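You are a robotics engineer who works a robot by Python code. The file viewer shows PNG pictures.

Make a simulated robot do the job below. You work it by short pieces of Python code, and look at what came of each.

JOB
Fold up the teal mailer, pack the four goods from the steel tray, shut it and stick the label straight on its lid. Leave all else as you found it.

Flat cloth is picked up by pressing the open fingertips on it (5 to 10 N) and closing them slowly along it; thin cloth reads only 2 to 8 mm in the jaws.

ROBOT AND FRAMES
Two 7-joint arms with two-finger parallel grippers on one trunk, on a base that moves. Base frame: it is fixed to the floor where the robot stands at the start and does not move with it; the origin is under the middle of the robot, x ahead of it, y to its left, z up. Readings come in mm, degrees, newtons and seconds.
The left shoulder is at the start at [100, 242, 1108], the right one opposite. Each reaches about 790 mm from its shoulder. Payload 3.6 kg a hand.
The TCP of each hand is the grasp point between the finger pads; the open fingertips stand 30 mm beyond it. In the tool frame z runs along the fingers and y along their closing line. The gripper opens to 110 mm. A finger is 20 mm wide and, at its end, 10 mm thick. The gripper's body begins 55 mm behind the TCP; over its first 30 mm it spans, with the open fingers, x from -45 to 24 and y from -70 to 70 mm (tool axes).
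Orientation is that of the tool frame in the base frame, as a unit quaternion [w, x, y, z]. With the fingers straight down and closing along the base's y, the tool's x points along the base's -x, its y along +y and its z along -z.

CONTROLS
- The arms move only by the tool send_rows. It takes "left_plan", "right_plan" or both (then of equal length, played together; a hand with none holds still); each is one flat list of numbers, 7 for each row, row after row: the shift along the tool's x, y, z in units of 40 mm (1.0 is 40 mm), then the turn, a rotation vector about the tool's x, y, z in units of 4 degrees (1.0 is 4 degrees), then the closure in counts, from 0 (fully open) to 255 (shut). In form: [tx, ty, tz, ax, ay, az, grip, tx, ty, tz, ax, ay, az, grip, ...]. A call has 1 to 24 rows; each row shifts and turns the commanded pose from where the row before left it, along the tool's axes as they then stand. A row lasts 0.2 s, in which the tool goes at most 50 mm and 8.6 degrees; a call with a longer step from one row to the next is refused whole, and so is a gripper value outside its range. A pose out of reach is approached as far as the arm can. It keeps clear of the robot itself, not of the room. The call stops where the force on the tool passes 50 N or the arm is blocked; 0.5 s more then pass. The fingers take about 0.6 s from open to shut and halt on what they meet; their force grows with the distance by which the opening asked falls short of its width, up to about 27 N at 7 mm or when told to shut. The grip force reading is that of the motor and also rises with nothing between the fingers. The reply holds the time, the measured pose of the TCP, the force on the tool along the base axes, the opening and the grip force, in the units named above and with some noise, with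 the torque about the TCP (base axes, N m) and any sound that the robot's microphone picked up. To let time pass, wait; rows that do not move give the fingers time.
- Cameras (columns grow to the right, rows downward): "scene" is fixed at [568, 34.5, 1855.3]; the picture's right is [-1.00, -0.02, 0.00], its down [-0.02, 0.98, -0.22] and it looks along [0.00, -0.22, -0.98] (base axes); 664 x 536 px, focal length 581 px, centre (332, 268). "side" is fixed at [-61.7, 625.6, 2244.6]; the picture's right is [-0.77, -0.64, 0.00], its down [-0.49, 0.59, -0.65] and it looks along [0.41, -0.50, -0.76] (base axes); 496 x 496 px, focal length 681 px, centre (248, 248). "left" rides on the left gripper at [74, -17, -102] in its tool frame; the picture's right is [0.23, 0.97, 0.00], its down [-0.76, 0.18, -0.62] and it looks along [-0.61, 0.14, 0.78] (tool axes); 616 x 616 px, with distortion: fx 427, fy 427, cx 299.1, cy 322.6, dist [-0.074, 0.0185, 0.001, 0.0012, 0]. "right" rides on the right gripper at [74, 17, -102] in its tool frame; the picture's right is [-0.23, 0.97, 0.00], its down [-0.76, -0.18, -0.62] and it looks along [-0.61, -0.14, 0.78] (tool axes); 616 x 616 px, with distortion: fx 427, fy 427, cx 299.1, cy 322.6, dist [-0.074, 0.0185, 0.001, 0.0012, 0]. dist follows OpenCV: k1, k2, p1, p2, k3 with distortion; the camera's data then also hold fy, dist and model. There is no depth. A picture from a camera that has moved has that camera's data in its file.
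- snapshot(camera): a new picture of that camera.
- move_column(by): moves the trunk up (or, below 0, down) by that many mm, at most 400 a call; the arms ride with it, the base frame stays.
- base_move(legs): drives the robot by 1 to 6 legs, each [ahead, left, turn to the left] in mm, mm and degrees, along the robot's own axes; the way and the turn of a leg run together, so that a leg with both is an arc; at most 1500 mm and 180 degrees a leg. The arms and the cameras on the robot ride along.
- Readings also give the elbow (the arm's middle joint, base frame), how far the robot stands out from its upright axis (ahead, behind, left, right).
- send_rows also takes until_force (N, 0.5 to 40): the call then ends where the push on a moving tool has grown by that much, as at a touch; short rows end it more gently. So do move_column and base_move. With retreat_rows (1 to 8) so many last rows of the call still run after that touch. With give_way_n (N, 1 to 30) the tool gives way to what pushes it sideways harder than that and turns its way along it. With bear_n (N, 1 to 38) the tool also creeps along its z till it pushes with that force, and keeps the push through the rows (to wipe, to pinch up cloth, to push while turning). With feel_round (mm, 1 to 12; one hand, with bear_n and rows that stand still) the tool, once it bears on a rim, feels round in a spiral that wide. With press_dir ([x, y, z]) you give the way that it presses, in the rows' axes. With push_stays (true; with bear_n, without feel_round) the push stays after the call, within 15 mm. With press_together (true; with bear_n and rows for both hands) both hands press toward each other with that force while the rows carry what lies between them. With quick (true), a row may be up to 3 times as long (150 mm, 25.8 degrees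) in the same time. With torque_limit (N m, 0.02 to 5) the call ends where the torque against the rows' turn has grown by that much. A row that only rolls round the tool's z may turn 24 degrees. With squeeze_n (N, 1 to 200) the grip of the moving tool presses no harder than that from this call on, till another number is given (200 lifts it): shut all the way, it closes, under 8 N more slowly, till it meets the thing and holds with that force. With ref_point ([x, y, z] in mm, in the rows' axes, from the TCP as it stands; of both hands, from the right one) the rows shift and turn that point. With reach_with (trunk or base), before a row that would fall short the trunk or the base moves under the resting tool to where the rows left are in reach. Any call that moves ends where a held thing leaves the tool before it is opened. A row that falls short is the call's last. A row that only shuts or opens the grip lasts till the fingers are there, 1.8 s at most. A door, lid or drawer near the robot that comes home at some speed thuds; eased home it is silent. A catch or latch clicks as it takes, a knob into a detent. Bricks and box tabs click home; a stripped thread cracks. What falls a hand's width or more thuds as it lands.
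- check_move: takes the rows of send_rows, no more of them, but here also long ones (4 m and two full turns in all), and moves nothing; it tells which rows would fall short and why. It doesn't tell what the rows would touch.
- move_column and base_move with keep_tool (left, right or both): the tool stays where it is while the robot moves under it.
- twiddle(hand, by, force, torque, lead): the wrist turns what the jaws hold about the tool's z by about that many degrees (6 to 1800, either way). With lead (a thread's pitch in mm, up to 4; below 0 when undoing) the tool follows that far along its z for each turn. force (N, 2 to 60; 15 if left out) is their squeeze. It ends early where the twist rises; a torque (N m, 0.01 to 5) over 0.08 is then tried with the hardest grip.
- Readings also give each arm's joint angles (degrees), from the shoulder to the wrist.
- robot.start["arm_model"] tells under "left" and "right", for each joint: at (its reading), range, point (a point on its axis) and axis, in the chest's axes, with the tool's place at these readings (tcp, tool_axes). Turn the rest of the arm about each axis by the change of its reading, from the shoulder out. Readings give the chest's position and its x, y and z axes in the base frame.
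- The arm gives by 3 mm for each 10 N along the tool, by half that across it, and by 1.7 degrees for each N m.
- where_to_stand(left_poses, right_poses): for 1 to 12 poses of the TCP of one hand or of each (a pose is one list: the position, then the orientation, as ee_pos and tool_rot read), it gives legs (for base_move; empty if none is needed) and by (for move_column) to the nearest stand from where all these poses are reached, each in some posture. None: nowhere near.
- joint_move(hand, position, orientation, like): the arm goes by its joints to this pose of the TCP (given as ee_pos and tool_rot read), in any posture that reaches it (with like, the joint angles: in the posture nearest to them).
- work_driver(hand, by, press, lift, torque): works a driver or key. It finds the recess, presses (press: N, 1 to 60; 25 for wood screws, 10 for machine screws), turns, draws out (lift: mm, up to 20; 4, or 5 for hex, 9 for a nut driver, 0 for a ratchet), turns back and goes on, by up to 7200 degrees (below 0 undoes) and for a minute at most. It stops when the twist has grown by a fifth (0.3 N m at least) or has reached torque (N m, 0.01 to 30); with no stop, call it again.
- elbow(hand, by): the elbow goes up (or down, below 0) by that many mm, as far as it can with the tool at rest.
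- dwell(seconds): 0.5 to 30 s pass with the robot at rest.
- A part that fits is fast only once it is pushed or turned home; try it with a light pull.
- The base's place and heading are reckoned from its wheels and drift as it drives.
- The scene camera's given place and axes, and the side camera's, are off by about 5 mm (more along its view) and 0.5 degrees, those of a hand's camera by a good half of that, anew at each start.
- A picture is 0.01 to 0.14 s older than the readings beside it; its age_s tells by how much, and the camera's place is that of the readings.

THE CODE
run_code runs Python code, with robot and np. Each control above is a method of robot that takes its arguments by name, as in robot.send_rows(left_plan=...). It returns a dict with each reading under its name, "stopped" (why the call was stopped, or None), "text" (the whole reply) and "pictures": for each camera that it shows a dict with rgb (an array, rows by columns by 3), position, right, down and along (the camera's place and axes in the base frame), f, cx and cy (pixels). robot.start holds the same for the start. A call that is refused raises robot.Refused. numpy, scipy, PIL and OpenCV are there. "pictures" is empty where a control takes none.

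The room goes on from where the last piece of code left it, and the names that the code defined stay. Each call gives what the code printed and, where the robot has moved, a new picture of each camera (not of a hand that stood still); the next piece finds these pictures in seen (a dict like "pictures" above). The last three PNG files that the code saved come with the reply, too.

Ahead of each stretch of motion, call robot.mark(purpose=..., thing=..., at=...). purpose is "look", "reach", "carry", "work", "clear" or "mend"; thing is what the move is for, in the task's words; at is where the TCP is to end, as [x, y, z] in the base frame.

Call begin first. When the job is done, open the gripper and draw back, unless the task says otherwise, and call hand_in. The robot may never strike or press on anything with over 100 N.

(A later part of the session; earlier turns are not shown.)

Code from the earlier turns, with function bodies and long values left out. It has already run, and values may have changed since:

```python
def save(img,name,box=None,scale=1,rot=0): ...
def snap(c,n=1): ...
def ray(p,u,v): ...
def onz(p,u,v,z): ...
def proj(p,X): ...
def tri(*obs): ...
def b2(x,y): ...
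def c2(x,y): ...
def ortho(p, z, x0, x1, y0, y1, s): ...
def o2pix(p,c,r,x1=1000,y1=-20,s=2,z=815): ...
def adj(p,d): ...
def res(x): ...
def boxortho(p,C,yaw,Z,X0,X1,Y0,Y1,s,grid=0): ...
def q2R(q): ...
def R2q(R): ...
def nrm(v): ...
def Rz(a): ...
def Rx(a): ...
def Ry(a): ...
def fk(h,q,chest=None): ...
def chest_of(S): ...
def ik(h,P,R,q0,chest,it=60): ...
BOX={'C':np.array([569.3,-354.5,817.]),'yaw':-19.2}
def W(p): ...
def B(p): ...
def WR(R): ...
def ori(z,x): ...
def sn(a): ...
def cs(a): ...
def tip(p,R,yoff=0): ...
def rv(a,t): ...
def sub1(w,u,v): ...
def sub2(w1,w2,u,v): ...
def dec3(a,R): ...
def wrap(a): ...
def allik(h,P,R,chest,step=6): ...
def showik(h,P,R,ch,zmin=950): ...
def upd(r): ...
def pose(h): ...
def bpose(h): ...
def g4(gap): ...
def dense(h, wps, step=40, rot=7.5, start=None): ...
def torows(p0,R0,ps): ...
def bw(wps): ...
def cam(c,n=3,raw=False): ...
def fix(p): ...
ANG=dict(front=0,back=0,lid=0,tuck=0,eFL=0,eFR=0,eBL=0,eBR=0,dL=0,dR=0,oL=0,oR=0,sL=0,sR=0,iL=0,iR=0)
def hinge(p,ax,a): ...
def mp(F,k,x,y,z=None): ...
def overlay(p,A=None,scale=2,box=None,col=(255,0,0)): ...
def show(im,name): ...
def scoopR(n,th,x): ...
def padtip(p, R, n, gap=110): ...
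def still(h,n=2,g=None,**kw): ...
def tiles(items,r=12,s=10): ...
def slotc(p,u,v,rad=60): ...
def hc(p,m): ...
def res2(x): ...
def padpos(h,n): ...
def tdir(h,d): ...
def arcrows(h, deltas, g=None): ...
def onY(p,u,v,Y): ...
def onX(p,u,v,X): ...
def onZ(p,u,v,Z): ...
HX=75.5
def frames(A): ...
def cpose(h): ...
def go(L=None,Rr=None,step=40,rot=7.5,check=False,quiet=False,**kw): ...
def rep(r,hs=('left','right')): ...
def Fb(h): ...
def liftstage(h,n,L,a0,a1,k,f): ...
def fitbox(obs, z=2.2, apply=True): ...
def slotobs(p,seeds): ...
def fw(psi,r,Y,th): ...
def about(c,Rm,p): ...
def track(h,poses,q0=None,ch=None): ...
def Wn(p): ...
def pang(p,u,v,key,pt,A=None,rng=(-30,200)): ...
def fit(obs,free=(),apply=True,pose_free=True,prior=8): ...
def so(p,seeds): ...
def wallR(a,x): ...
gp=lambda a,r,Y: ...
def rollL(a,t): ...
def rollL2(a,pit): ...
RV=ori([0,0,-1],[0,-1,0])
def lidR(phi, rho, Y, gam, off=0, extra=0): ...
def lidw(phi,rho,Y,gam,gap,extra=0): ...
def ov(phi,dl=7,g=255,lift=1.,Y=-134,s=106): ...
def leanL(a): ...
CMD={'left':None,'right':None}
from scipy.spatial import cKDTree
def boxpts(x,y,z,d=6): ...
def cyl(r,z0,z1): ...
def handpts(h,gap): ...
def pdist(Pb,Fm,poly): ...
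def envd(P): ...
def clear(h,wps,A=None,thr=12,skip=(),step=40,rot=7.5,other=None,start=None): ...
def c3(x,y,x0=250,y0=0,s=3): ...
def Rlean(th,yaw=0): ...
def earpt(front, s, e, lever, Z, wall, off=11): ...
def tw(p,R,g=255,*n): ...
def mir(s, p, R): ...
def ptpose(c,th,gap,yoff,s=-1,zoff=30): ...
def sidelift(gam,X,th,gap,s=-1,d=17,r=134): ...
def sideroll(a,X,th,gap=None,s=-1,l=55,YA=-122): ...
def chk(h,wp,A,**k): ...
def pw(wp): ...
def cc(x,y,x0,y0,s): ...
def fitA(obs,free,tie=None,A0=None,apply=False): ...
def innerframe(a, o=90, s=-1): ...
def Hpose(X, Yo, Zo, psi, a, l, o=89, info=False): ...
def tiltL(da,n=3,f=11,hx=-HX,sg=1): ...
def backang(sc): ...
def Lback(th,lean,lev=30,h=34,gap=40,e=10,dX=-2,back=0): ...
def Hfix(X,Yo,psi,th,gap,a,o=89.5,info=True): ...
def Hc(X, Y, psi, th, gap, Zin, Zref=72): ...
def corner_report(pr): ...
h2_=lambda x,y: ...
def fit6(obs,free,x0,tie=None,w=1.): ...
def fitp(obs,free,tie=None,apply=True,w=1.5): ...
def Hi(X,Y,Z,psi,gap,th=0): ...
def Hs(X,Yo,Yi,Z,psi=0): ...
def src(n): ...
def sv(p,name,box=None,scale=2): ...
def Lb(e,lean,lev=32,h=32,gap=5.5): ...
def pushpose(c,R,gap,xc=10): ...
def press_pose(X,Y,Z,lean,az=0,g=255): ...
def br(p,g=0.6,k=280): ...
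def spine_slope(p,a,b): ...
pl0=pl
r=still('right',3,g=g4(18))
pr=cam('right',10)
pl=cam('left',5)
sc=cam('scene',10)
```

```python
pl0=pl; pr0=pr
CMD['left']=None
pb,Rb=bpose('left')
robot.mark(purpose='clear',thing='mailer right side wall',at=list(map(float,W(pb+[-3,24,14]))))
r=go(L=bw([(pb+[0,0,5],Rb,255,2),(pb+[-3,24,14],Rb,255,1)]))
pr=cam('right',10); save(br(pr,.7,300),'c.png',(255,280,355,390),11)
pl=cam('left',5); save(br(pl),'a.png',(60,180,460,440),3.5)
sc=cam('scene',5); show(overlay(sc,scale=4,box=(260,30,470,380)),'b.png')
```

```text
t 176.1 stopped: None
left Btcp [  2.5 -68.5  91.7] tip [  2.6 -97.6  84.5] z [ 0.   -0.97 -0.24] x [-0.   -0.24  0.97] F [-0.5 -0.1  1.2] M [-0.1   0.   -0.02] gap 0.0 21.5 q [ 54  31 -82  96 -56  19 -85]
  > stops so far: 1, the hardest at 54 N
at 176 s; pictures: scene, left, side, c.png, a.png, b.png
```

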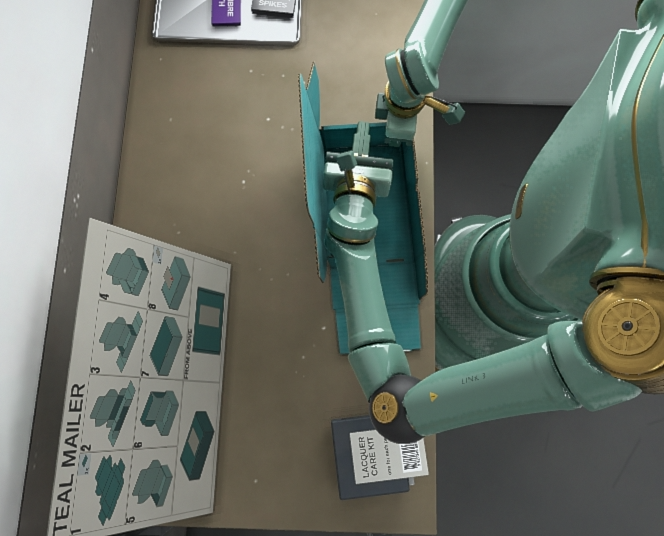

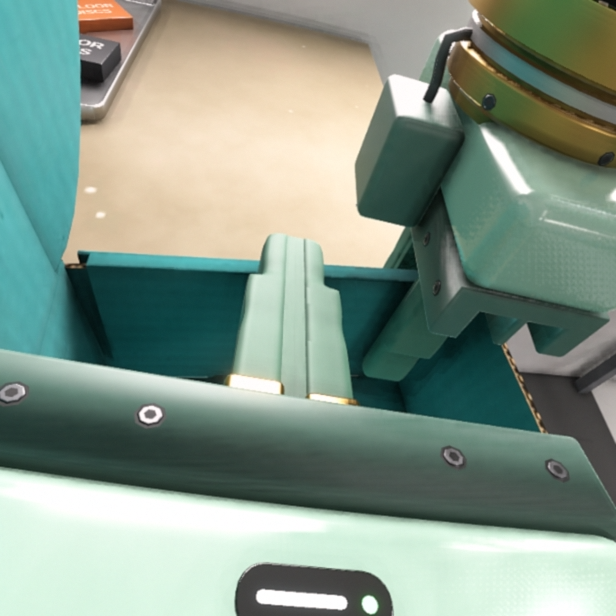

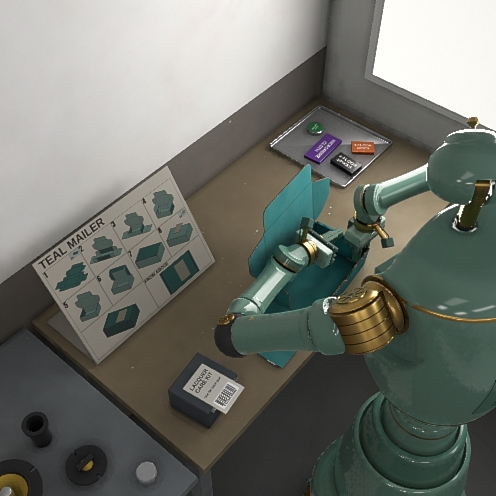

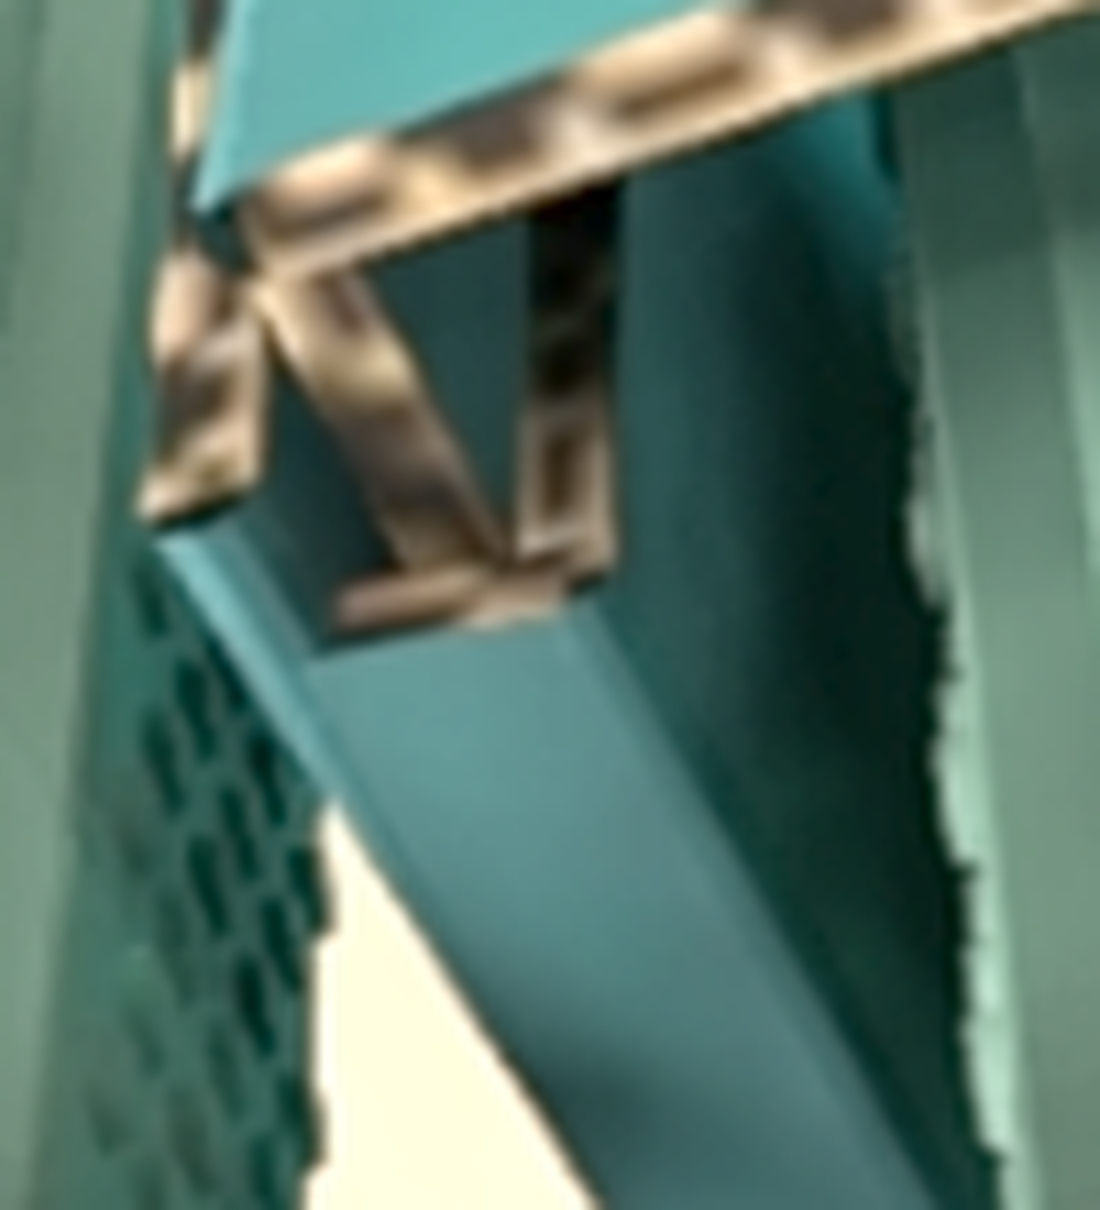

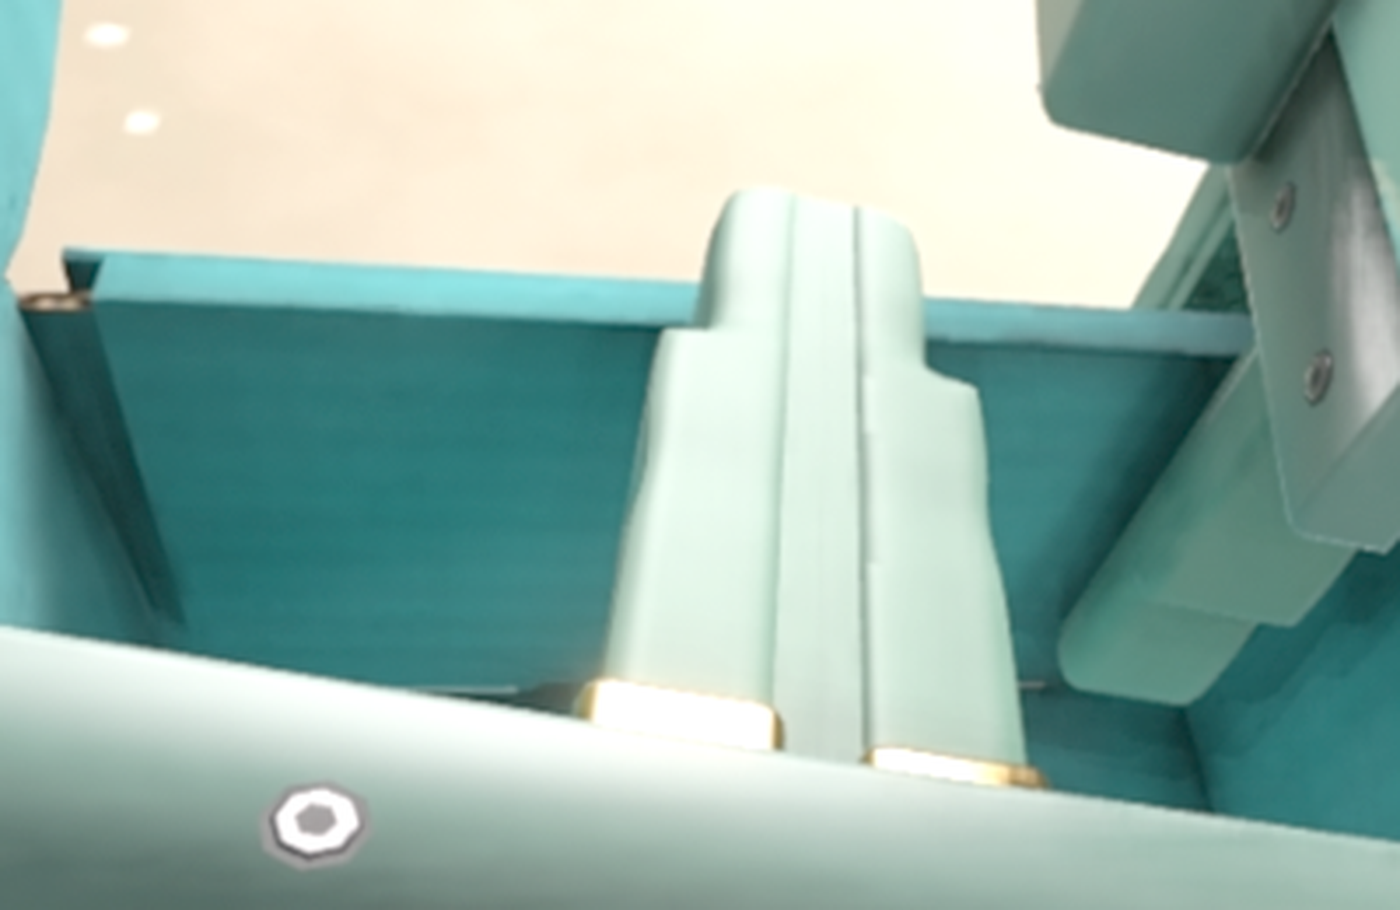

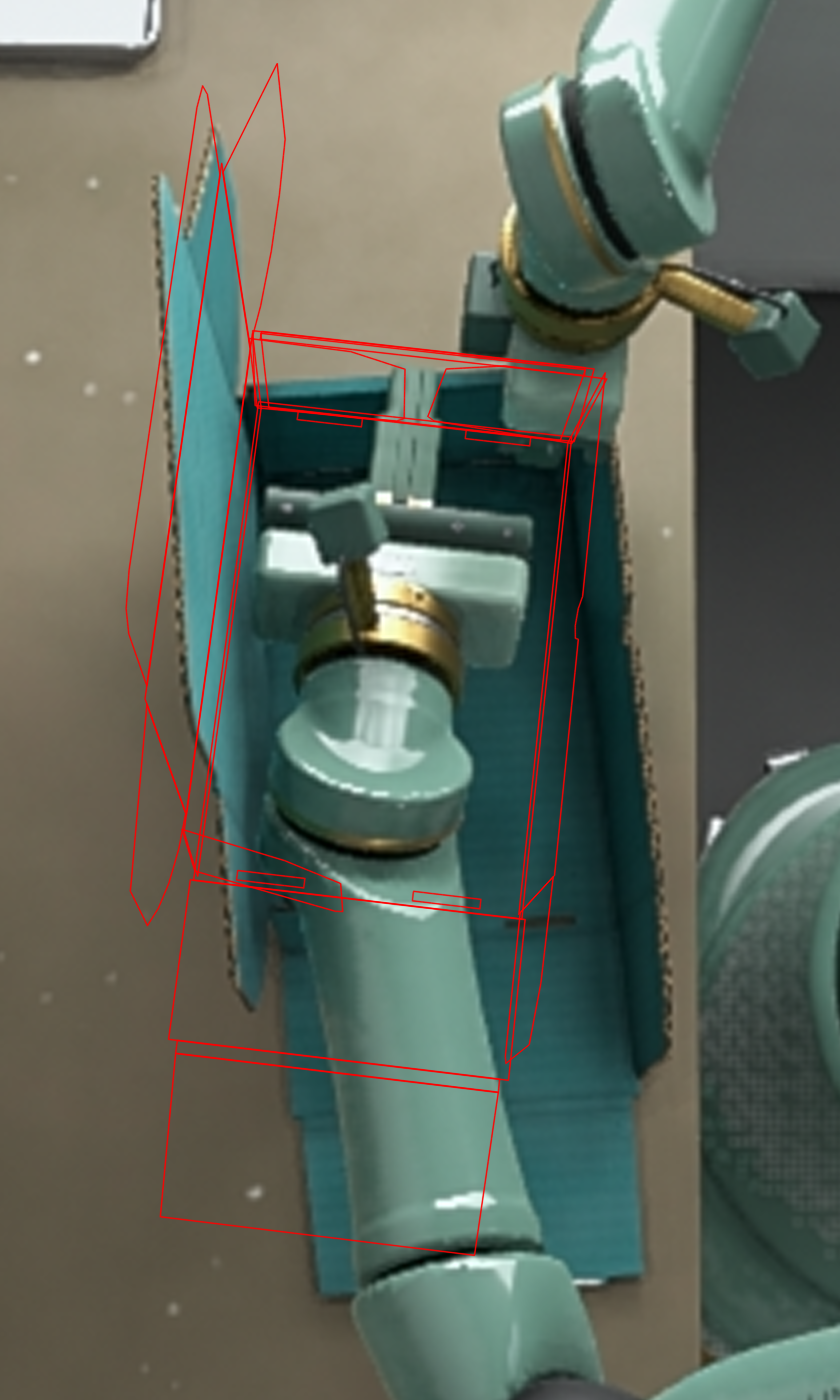

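```python
CMD['left']=None; CMD['right']=None
ANG.update(sR=80,iR=100,back=84,front=84)
cs4=lambda x,y: cc(x,y,260,30,4)
cl=lambda x,y: cc(x,y,60,180,3.5)
obs=[(sc,*cs4(507,925),'base',-24.5,114.7),(sc,*cs4(575,921),'base',-55.6,114.7),(sc,*cs4(641,1274),'iL',-70,274),(sc,*cs4(320,1298),'iL',70,274),(sc,*cs4(293,1115),'oL',77,194.3),(sc,*cs4(248,386),'oR',77,-194.3,-1),
 (pl,*cl(65,250),'oR',77,-194.3,-1),(pl,*cl(1187,708),'base',-74,-112),(pl,*cl(15,295),'back',149.5,-115.5),(sc,*cs4(668,1055),'eFL',-132,187.7,0.5),(sc,*cs4(158,175),'tuck',369,-95,0.5)]
BOX['yaw']=5; BOX['C']=np.array([505,-330,821.3])
fitp(obs,['back','front'])
show(overlay(sc,scale=4,box=(260,30,470,380)),'a.png'); show(overlay(pl),'b.png'); show(overlay(pr),'c.png')
print(bpose('left'),bpose('right'))
```

```text
C [ 506.6 -326.4] yaw 4.60 {'back': 84.4, 'front': 81.3} res [-0.7 -0.3 -0.7 -0.3 -1.6 -1.3 -0.6 -2.8 -0.4 -1.6  1.  -0.1  1.   2.5 -1.2 -2.3  0.2  2.5 -0.  -0.6 -0.1  0.4]
(array([ 10.99, -86.04,  91.7 ]), array([[-0.04, -0.98, -0.17],
       [-0.24,  0.17, -0.96],
       [ 0.97, -0.  , -0.24]])) (array([ -58.53, -119.57,   50.3 ]), array([[-0.99,  0.17,  0.01],
       [ 0.17,  0.99,  0.  ],
       [-0.01,  0.  , -1.  ]]))
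at 176 s; pictures: a.png, b.png, c.png
```

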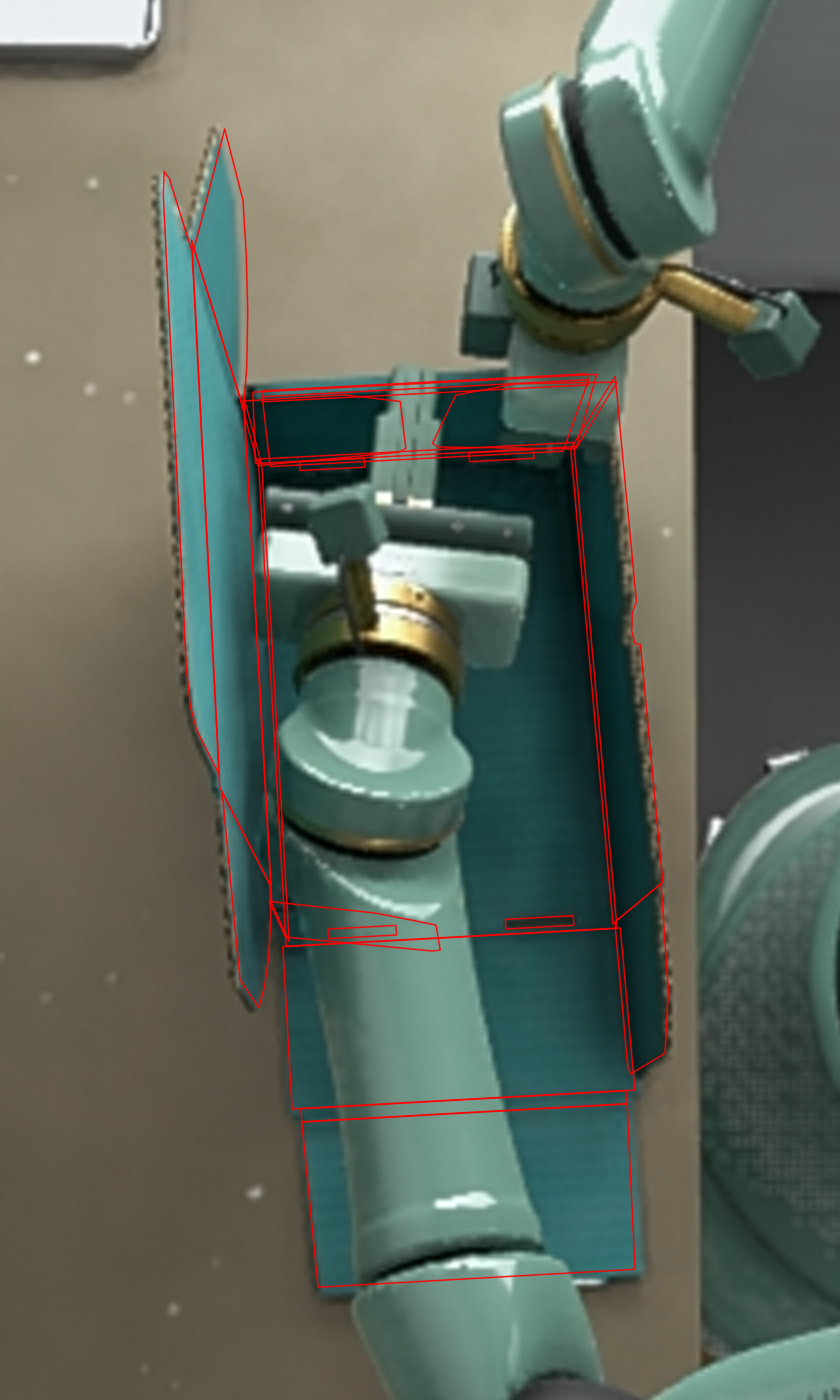

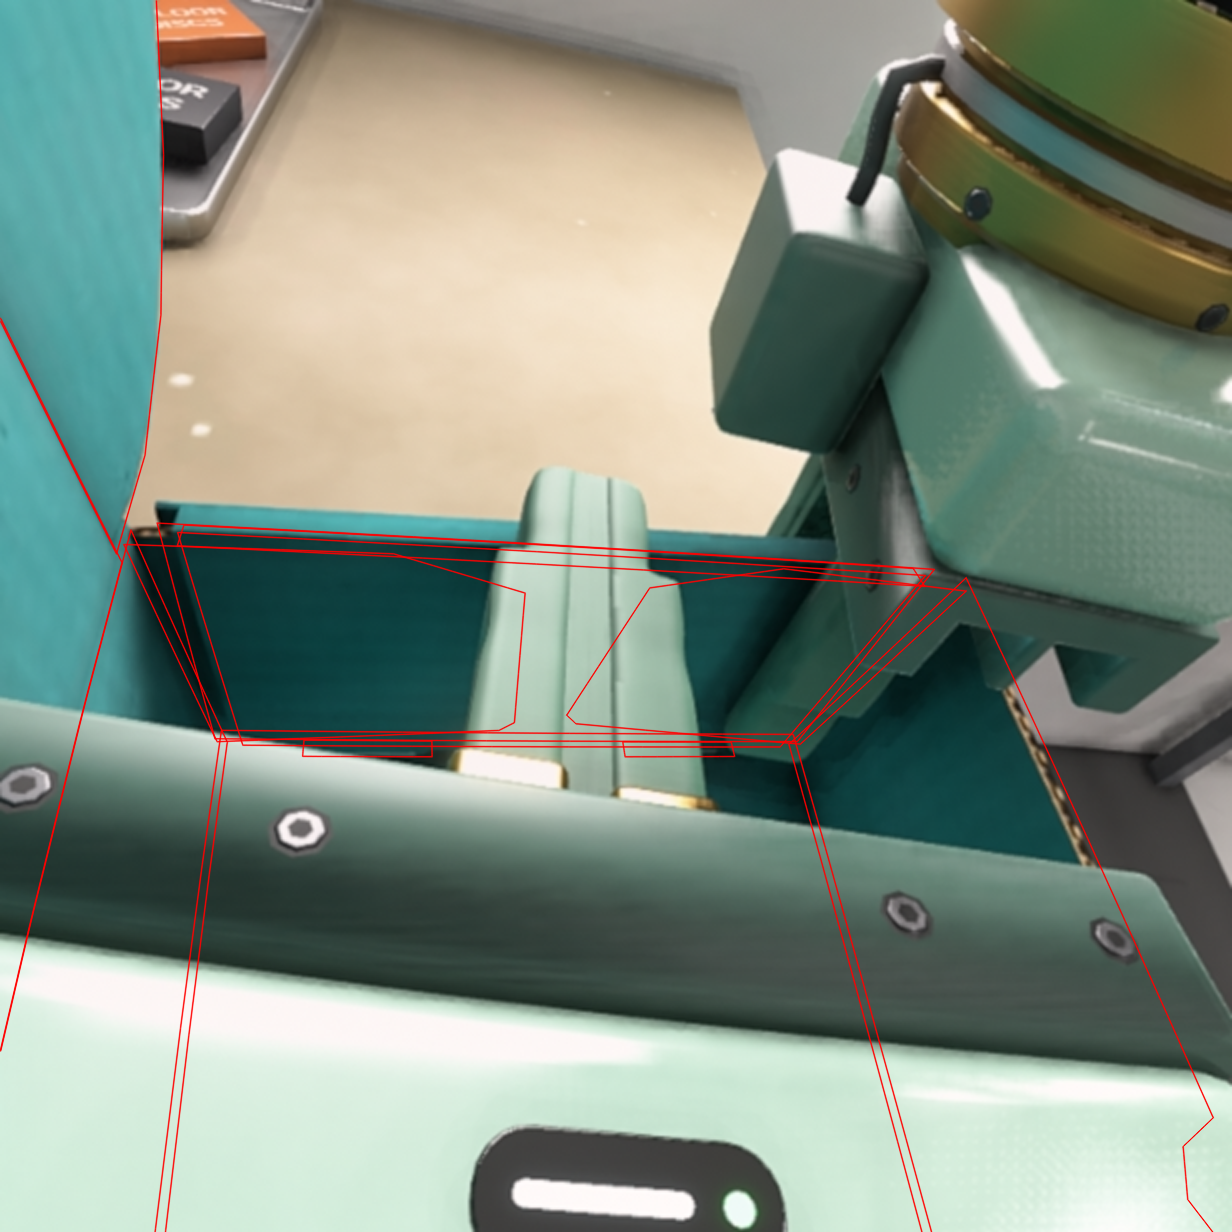

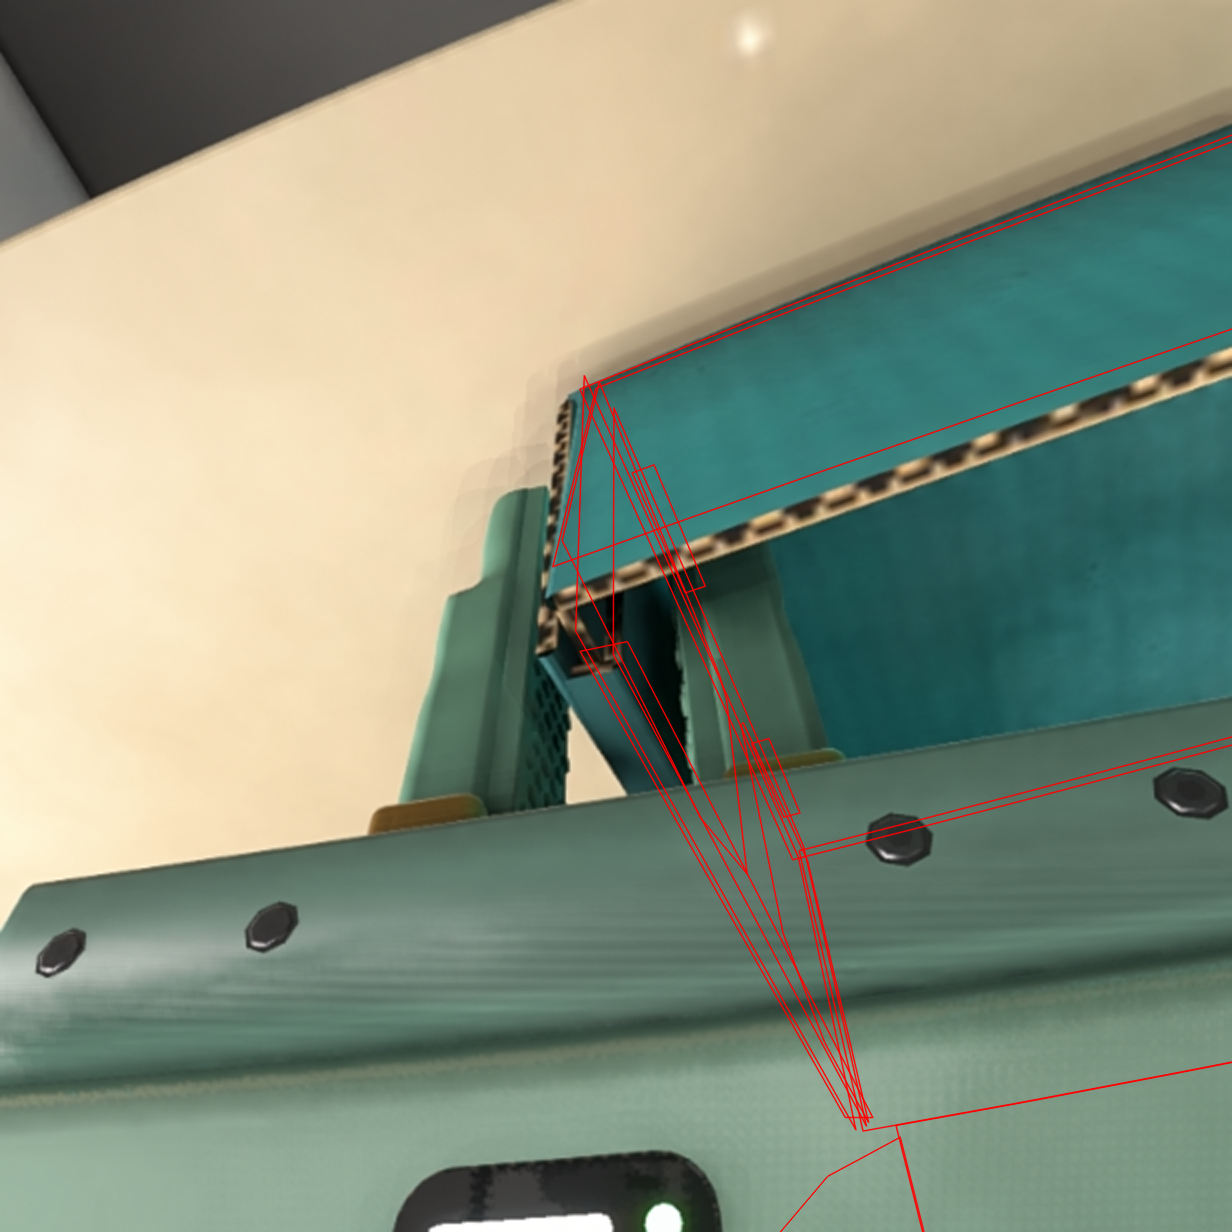

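```python
BOX['C']=BOX['C']+[0.5,-2,0]; ANG['front']=84
am=robot.start['arm_model']
print([ (j['range']) for j in (am['left']['joints'] if 'joints' in am['left'] else am['left'])] if True else '')
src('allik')
BOX0=dict(C=BOX['C'].copy(),yaw=BOX['yaw'])
def LW(th,phi=0,cam=-1):
    # left hand, leaning th toward +Y and phi toward the robot, camera toward cam*X
    return Rx(-th)@Ry(-phi)@ori([0,0,-1],[cam,0,0])
print(LW(30,20).round(2))
def seqposes(cam):
    o=[]
    for e in (0,45,90):
        R=Rz(-e)@ori([0,0,-1],[0,cam,0]); o.append(('ear%d'%e,np.array([-80,117,60])+Rz(-e)@[0,45,0],R))
    o.append(('push',np.array([-57,43,70]),ori([0,0,-1],[cam,0,0])))
    o.append(('up',np.array([-30,150,160]),LW(20,0,cam)))
    o.append(('up2',np.array([0,280,140]),LW(45,10,cam)))
    for nm,c,th,ph in (('under',(15,262,45),62,15),('lift',(15,215,105),50,22),('vert',(15,125,135),25,27),('hor',(15,95,80),5,27),('down',(20,116,12),0,27)):
        R=LW(th,ph,cam); o.append((nm,np.array(c,float)-30*R[:,2],R))
    return o
for C,yaw in (((530,-345),-6),((545,-390),-10)):
  for cam_ in (-1,1):
    BOX['C']=np.array([*C,821.3]); BOX['yaw']=yaw; print('---',C,yaw,cam_); track('left',seqposes(cam_))
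BOX.update(BOX0)
```

```text
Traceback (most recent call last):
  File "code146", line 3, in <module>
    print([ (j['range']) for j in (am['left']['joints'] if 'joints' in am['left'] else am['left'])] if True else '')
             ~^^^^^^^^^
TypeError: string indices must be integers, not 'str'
at 176 s; pictures: none, as the robot has not moved
```

```python
print(am['left']['range'])
BOX0=dict(C=BOX['C'].copy(),yaw=BOX['yaw'])
def LW(th,phi=0,cam=-1):
    # left hand, leaning th toward +Y and phi toward the robot, camera toward cam*X
    return Rx(-th)@Ry(-phi)@ori([0,0,-1],[cam,0,0])
print(LW(30,20).round(2))
def seqposes(cam):
    o=[]
    for e in (0,45,90):
        R=Rz(-e)@ori([0,0,-1],[0,cam,0]); o.append(('ear%d'%e,np.array([-80,117,60])+Rz(-e)@[0,45,0],R))
    o.append(('push',np.array([-57,43,70]),ori([0,0,-1],[cam,0,0])))
    o.append(('up',np.array([-30,150,160]),LW(20,0,cam)))
    o.append(('up2',np.array([0,280,140]),LW(45,10,cam)))
    for nm,c,th,ph in (('under',(15,262,45),62,15),('lift',(15,215,105),50,22),('vert',(15,125,135),25,27),('hor',(15,95,80),5,27),('down',(20,116,12),0,27)):
        R=LW(th,ph,cam); o.append((nm,np.array(c,float)-30*R[:,2],R))
    return o
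for C,yaw in (((530,-345),-6),((545,-390),-10)):
  for cam_ in (-1,1):
    BOX['C']=np.array([*C,821.3]); BOX['yaw']=yaw; print('---',C,yaw,cam_); track('left',seqposes(cam_))
BOX.update(BOX0)
```

```text
[[-66.0, 170.0], [-23.0, 147.0], [-147.0, 147.0], [2.0, 144.0], [-164.0, 164.0], [-164.0, 164.0], [-172.0, 172.0]]
[[-0.94  0.    0.34]
 [-0.17  0.87 -0.47]
 [-0.3  -0.5  -0.81]]
--- (530, -345) -6 -1
ear0 jump 83 m23 [  87   43 -112  129 -140   87  -17] elbow [ 509.   95. 1165.]
ear45 jump 45 m30 [  93   39 -116  122 -132   81  -63] elbow [ 522.   72. 1188.]
ear90 jump 41 m26 [  98   30 -121  117 -125   74 -104] elbow [ 537.   28. 1208.]
push jump 12 m30 [  96   18 -116  112 -123   78  -97] elbow [ 544.  -42. 1203.]
up jump 38 m30 [ 101   56 -108  129 -112   68 -119] elbow [ 480.  151. 1225.]
up2 jump 52 m0 [ 111   86 -130  120  -70   39 -171] elbow [ 349.  252. 1211.]
under jump 118 m5 [  96   74 -141  103 -151  -38  -53] elbow [ 401.  224. 1194.]
lift jump 82 m30 [  85   83 -112  126  -95   13 -135] elbow [ 362.  245. 1194.]
vert jump 63 m5 [  99   55 -113  139 -158   67  -85] elbow [ 482.  148. 1214.]
hor jump 34 m11 [ 114   20 -135  128 -152   71  -68] elbow [ 536.  -21. 1286.]
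down jump 8 m5 [ 105   17 -140  120 -159   72  -67] elbow [ 543.  -39. 1239.]
--- (530, -345) -6 1
ear0 jump 144 m21 [  99   38 -125  129   89  -74   34] elbow [ 524.   72. 1211.]
ear45 jump 50 m26 [  97   37 -120  122   94  -76  -17] elbow [ 526.   64. 1203.]
ear90 jump 44 m30 [  94   32 -117  117   97  -78  -62] elbow [ 534.   36. 1194.]
push jump 14 m30 [  96   18 -116  112  101  -78  -53] elbow [ 544.  -42. 1203.]
up jump 38 m30 [ 101   56 -108  129  105  -68  -81] elbow [ 480.  151. 1225.]
up2 jump 65 m24 [  60   87  -77  120  127  -43 -147] elbow [ 342.  253. 1196.]
under jump 84 m20 [  -6   40    8  103  123  -79 -151] elbow [252. 166. 982.]
lift jump 28 m30 [  -5   39    7  126   96  -78 -123] elbow [256. 162. 979.]
vert jump 45 m30 [  22   27  -24  139   74 -122  -77] elbow [358.  68. 953.]
hor jump 20 m21 [  26   15  -40  128   63 -143  -71] elbow [362.  -3. 936.]
down jump 19 m30 [  25   24  -49  120   50 -123  -78] elbow [364.  38. 946.]
--- (545, -390) -10 -1
ear0 jump 72 m28 [  95   33 -118  120 -129   78  -17] elbow [ 533.   41. 1197.]
ear45 jump 47 m24 [ 100   28 -122  113 -120   71  -64] elbow [ 540.   14. 1218.]
ear90 jump 43 m20 [ 103   19 -126  107 -112   65 -108] elbow [ 544.  -31. 1236.]
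push jump 11 m24 [ 102    7 -122  102 -110   68 -102] elbow [ 539.  -95. 1233.]
up jump 35 m28 [ 110   43 -118  119 -100   58 -121] elbow [ 511.   94. 1264.]
up2 jump 46 m4 [  84   75  -99  113  -74   43 -168] elbow [ 400.  224. 1190.]
under jump 121 m10 [  90   64 -133   96 -153  -37  -46] elbow [ 440.  192. 1182.]
lift jump 88 m29 [  92   71 -118  120  -90   12 -135] elbow [ 420.  210. 1195.]
vert jump 60 m12 [ 103   45 -116  129 -151   60  -83] elbow [ 511.  101. 1234.]
hor jump 28 m17 [ 111   16 -130  118 -146   68  -76] elbow [ 539.  -44. 1274.]
down jump 8 m11 [ 102   13 -135  111 -152   69  -76] elbow [ 543.  -59. 1228.]
--- (545, -390) -10 1
ear0 jump 150 m20 [ 102   29 -126  120   95  -69   26] elbow [ 538.   24. 1227.]
ear45 jump 50 m24 [ 100   28 -122  113   99  -71  -25] elbow [ 540.   14. 1218.]
ear90 jump 44 m31 [  95   24 -116  107  102  -77  -70] elbow [ 542.   -8. 1196.]
push jump 12 m34 [  94   12 -113  102  105  -80  -61] elbow [ 541.  -75. 1193.]
up jump 34 m30 [  97   46 -102  119  109  -71  -85] elbow [ 508.  108. 1215.]
up2 jump 59 m26 [  84   75  -99  113  128  -43 -145] elbow [ 400.  224. 1190.]
under jump 91 m20 [   7   42   -7   96  122  -75 -152] elbow [309. 155. 985.]
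lift jump 30 m30 [   9   41   -8  120   94  -75 -121] elbow [315. 150. 983.]
vert jump 42 m30 [  33   27  -34  129   73 -115  -79] elbow [402.  50. 972.]
hor jump 18 m30 [  37   16  -50  118   64 -133  -71] elbow [413. -16. 965.]
down jump 14 m33 [  35   20  -56  111   52 -118  -79] elbow [404.   7. 962.]
at 176 s; pictures: none, as the robot has not moved
```

```python
BOXN=dict(C=np.array([545,-390,821.3]),yaw=-10.)
def withbox(b,f):
    old=dict(BOX); BOX.update(b)
    try: return f()
    finally: BOX.update(old)
def Lf(e,lev=48,h=25,gap=6.5,th=84,dX=0):
    Rw=Ry(th-90)@Rz(-e); R=Rw@Rz(180)@RV
    return tip(np.array([-HX+dX,117,.5])+Rw@np.array([0,lev,h]),R),R,g4(gap)
pb,Rb=bpose('left')
L1=bw([(pb+[-2,6,32],Rb,255),(np.array([-2,-25,140.]),Rz(12)@leanL(66),255),(np.array([-5,35,150.]),Rz(45)@leanL(45),g4(10)),(np.array([-12,75,155.]),Rz(80)@leanL(22),g4(20))])
L2=withbox(BOXN,lambda: bw([(np.array([-86,140,150.]),Rz(135)@leanL(8),g4(26)),Lf(0,h=88,gap=26)]))
pr_,Rr_=bpose('right')
R1=bw([(pr_,Rr_,g4(27),3),(np.array([-56,-116.5,50.]),Rlean(0),g4(27),3),(np.array([15,-116.5,49.]),Rlean(0),g4(24),5),(np.array([15,-116.5,49.]),Rlean(0),255,3)])
R2=withbox(BOXN,lambda: bw([(np.array([15,-116.5,49.3]),Rlean(0),255,8)]))
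clear('left',L1,ANG,other=True,thr=20,skip=('sR','iR','oR'))
clear('right',R1,ANG,other=(L1[1][0],L1[1][1],0),thr=20,skip=('sR','iR','oR','eFR','eBR'))
withbox(BOXN,lambda: clear('left',L2,ANG,other=(R2[0][0],R2[0][1],9),thr=25,start=L1[-1][:2]))
clear('left',L2,ANG,thr=25,start=L1[-1][:2])
go(L=L1,Rr=R1,check=True)
withbox(BOXN,lambda: track('left',[(str(i),B(w[0]),Rz(10)@w[1]) for i,w in enumerate(L1+L2)]))
a=dense('left',L1+L2,120,24,start=cpose('left')); print(robot.check_move(left_plan=torows(*cpose('left'),a))['text'])
```

```text
left 17 rows; near: {'f+:other': (-9.2, 1), 'f-:other': (0.7, 1), 'body:lid': (0.9, 1), 'wrist:lid': (0.0, 1), 'wrist:tuck': (17.2, 1), 'wrist:dL': (0.0, 1)}
right 14 rows; near: {'f+:base': (17.0, 11), 'f+:front': (9.5, 1), 'f-:base': (17.0, 13), 'f-:front': (10.9, 1), 'body:other': (-13.5, 9), 'body:dR': (19.8, 11)}
left 13 rows; near: {'f+:eFL': (22.1, 13), 'f-:eFL': (22.1, 13)}
left 13 rows; near: {'f+:eBL': (23.7, 13)}
17 rows: every row is in reach
0 jump 8 m42 [ 60  34 -87 102 -57  14 -76] elbow [ 482.   54. 1057.]
1 jump 51 m30 [  84   39 -115  126   -5  -37  -82] elbow [ 514.   75. 1148.]
2 jump 53 m30 [  93   32 -115  140   47  -91  -56] elbow [ 534.   34. 1189.]
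3 jump 43 m30 [ 109   23 -117  134   91  -93  -28] elbow [ 539.  -12. 1270.]
4 jump 21 m28 [ 112   25 -118  127  109  -84   -6] elbow [ 535.   -1. 1285.]
5 jump 41 m24 [ 109   32 -123  130   95  -76   35] elbow [ 531.   40. 1262.]
every row is in reach
at 176 s; pictures: scene, side
```

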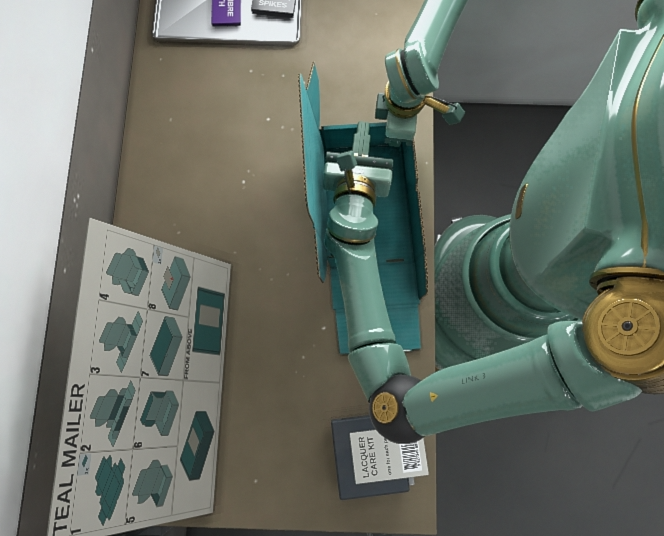

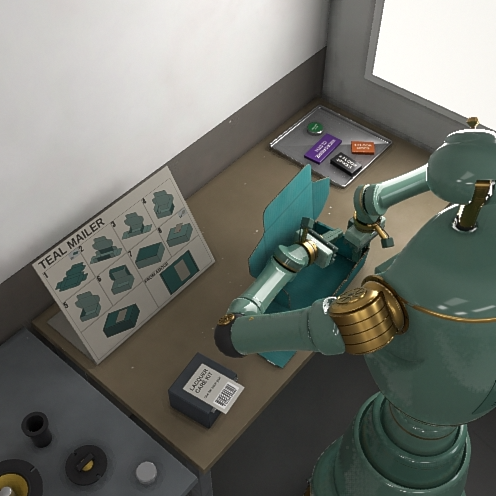

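```python
L1=bw([(pb+[-2,10,14],Rz(-3)@leanL(76),255,2),(np.array([0,-25,135.]),Rz(14)@leanL(66),255),(np.array([-5,35,150.]),Rz(45)@leanL(45),g4(10)),(np.array([-12,75,155.]),Rz(80)@leanL(22),g4(20))])
dl=dense('left',L1,40,7.5,start=cpose('left')); print(len(dl),[B(d[0]).round(0).tolist() for d in dl])
R1=bw([(pr_,Rr_,g4(18),4),(np.array([-56,-116.5,50.]),Rlean(0),g4(27),5),(np.array([15,-116.5,49.]),Rlean(0),g4(24),5),(np.array([15,-116.5,49.]),Rlean(0),255,3)])
dr=dense('right',R1,40,7.5,start=cpose('right'))
def pairclear(dl,dr):
    n=max(len(dl),len(dr)); o=[]
    for i in range(n):
        a=dl[min(i,len(dl)-1)]; b=dr[min(i,len(dr)-1)]
        P=np.vstack(list(handpts('left',110*(1-a[2]/255)).values()))@a[1].T+a[0]; Q=np.vstack(list(handpts('right',110*(1-b[2]/255)).values()))@b[1].T+b[0]
        o.append(int(cKDTree(P).query(Q)[0].min()))
    return o
print(pairclear(dl,dr)); clear('left',L1,ANG,thr=20,skip=('sR','iR','oR'))
if min(pairclear(dl,dr))>=12:
    robot.mark(purpose='reach',thing='mailer right side wall',at=list(map(float,R1[-1][0])))
    r=go(L=L1,Rr=R1)
    sc=cam('scene',3); pr=cam('right'); show(overlay(sc,scale=4,box=(260,30,470,380)),'a.png'); show(overlay(pr),'b.png')
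```

```text
16 [[10.0, -79.0, 99.0], [9.0, -74.0, 106.0], [6.0, -58.0, 115.0], [3.0, -41.0, 125.0], [0.0, -25.0, 135.0], [-1.0, -13.0, 138.0], [-2.0, -1.0, 141.0], [-3.0, 11.0, 144.0], [-4.0, 23.0, 147.0], [-5.0, 35.0, 150.0], [-6.0, 42.0, 151.0], [-7.0, 48.0, 152.0], [-9.0, 55.0, 152.0], [-10.0, 62.0, 153.0], [-11.0, 68.0, 154.0], [-12.0, 75.0, 155.0]]
[12, 9, 16, 19, 25, 31, 39, 48, 59, 64, 68, 71, 74, 78, 78, 79, 79]
left 16 rows; near: {'f-:eBR': (17.3, 1), 'body:back': (15.4, 1), 'body:lid': (2.9, 1), 'wrist:lid': (0.2, 1), 'wrist:eBL': (16.8, 1), 'wrist:dL': (0.0, 1)}
at 176 s; pictures: none, as the robot has not moved
```

```python
L1[0]=bw([(pb+[1,14,11],Rz(-2)@leanL(76),255,2)])[0]
dl=dense('left',L1,40,7.5,start=cpose('left')); pc_=pairclear(dl,dr); print(pc_)
if min(pc_)>=12:
    robot.mark(purpose='reach',thing='mailer right side wall',at=list(map(float,R1[-1][0])))
    r=go(L=L1,Rr=R1)
    sc=cam('scene',3); pr=cam('right'); show(overlay(sc,scale=4,box=(260,30,470,380)),'a.png'); show(overlay(pr),'b.png')
```

```text
[14, 14, 19, 20, 25, 31, 39, 48, 59, 64, 68, 71, 74, 78, 78, 79, 79]
t 180.3 stopped: None
left Btcp [-10.6  75.5 158.6] tip [  0.4  73.7 130.8] z [ 0.37 -0.06 -0.93] x [ 0.91 -0.16  0.37] F [-0.3  0.4 -0.2] M [ 0.    0.01 -0.03] gap 18.9 0.1 q [ 106   24 -113  134   93  -98  -28]
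right Btcp [  14.8 -120.    45.9] tip [  14.5 -119.9   15.9] z [-0.01  0.   -1.  ] x [-1.   -0.01  0.01] F [-0.  1.  2.] M [-0.05 -0.13  0.02] gap 9.0 26.8 q [  69   24  -83   95   99 -106   85]
  > stops so far: 1, the hardest at 54 N
at 180 s; pictures: scene, right, left, side, a.png, b.png
```

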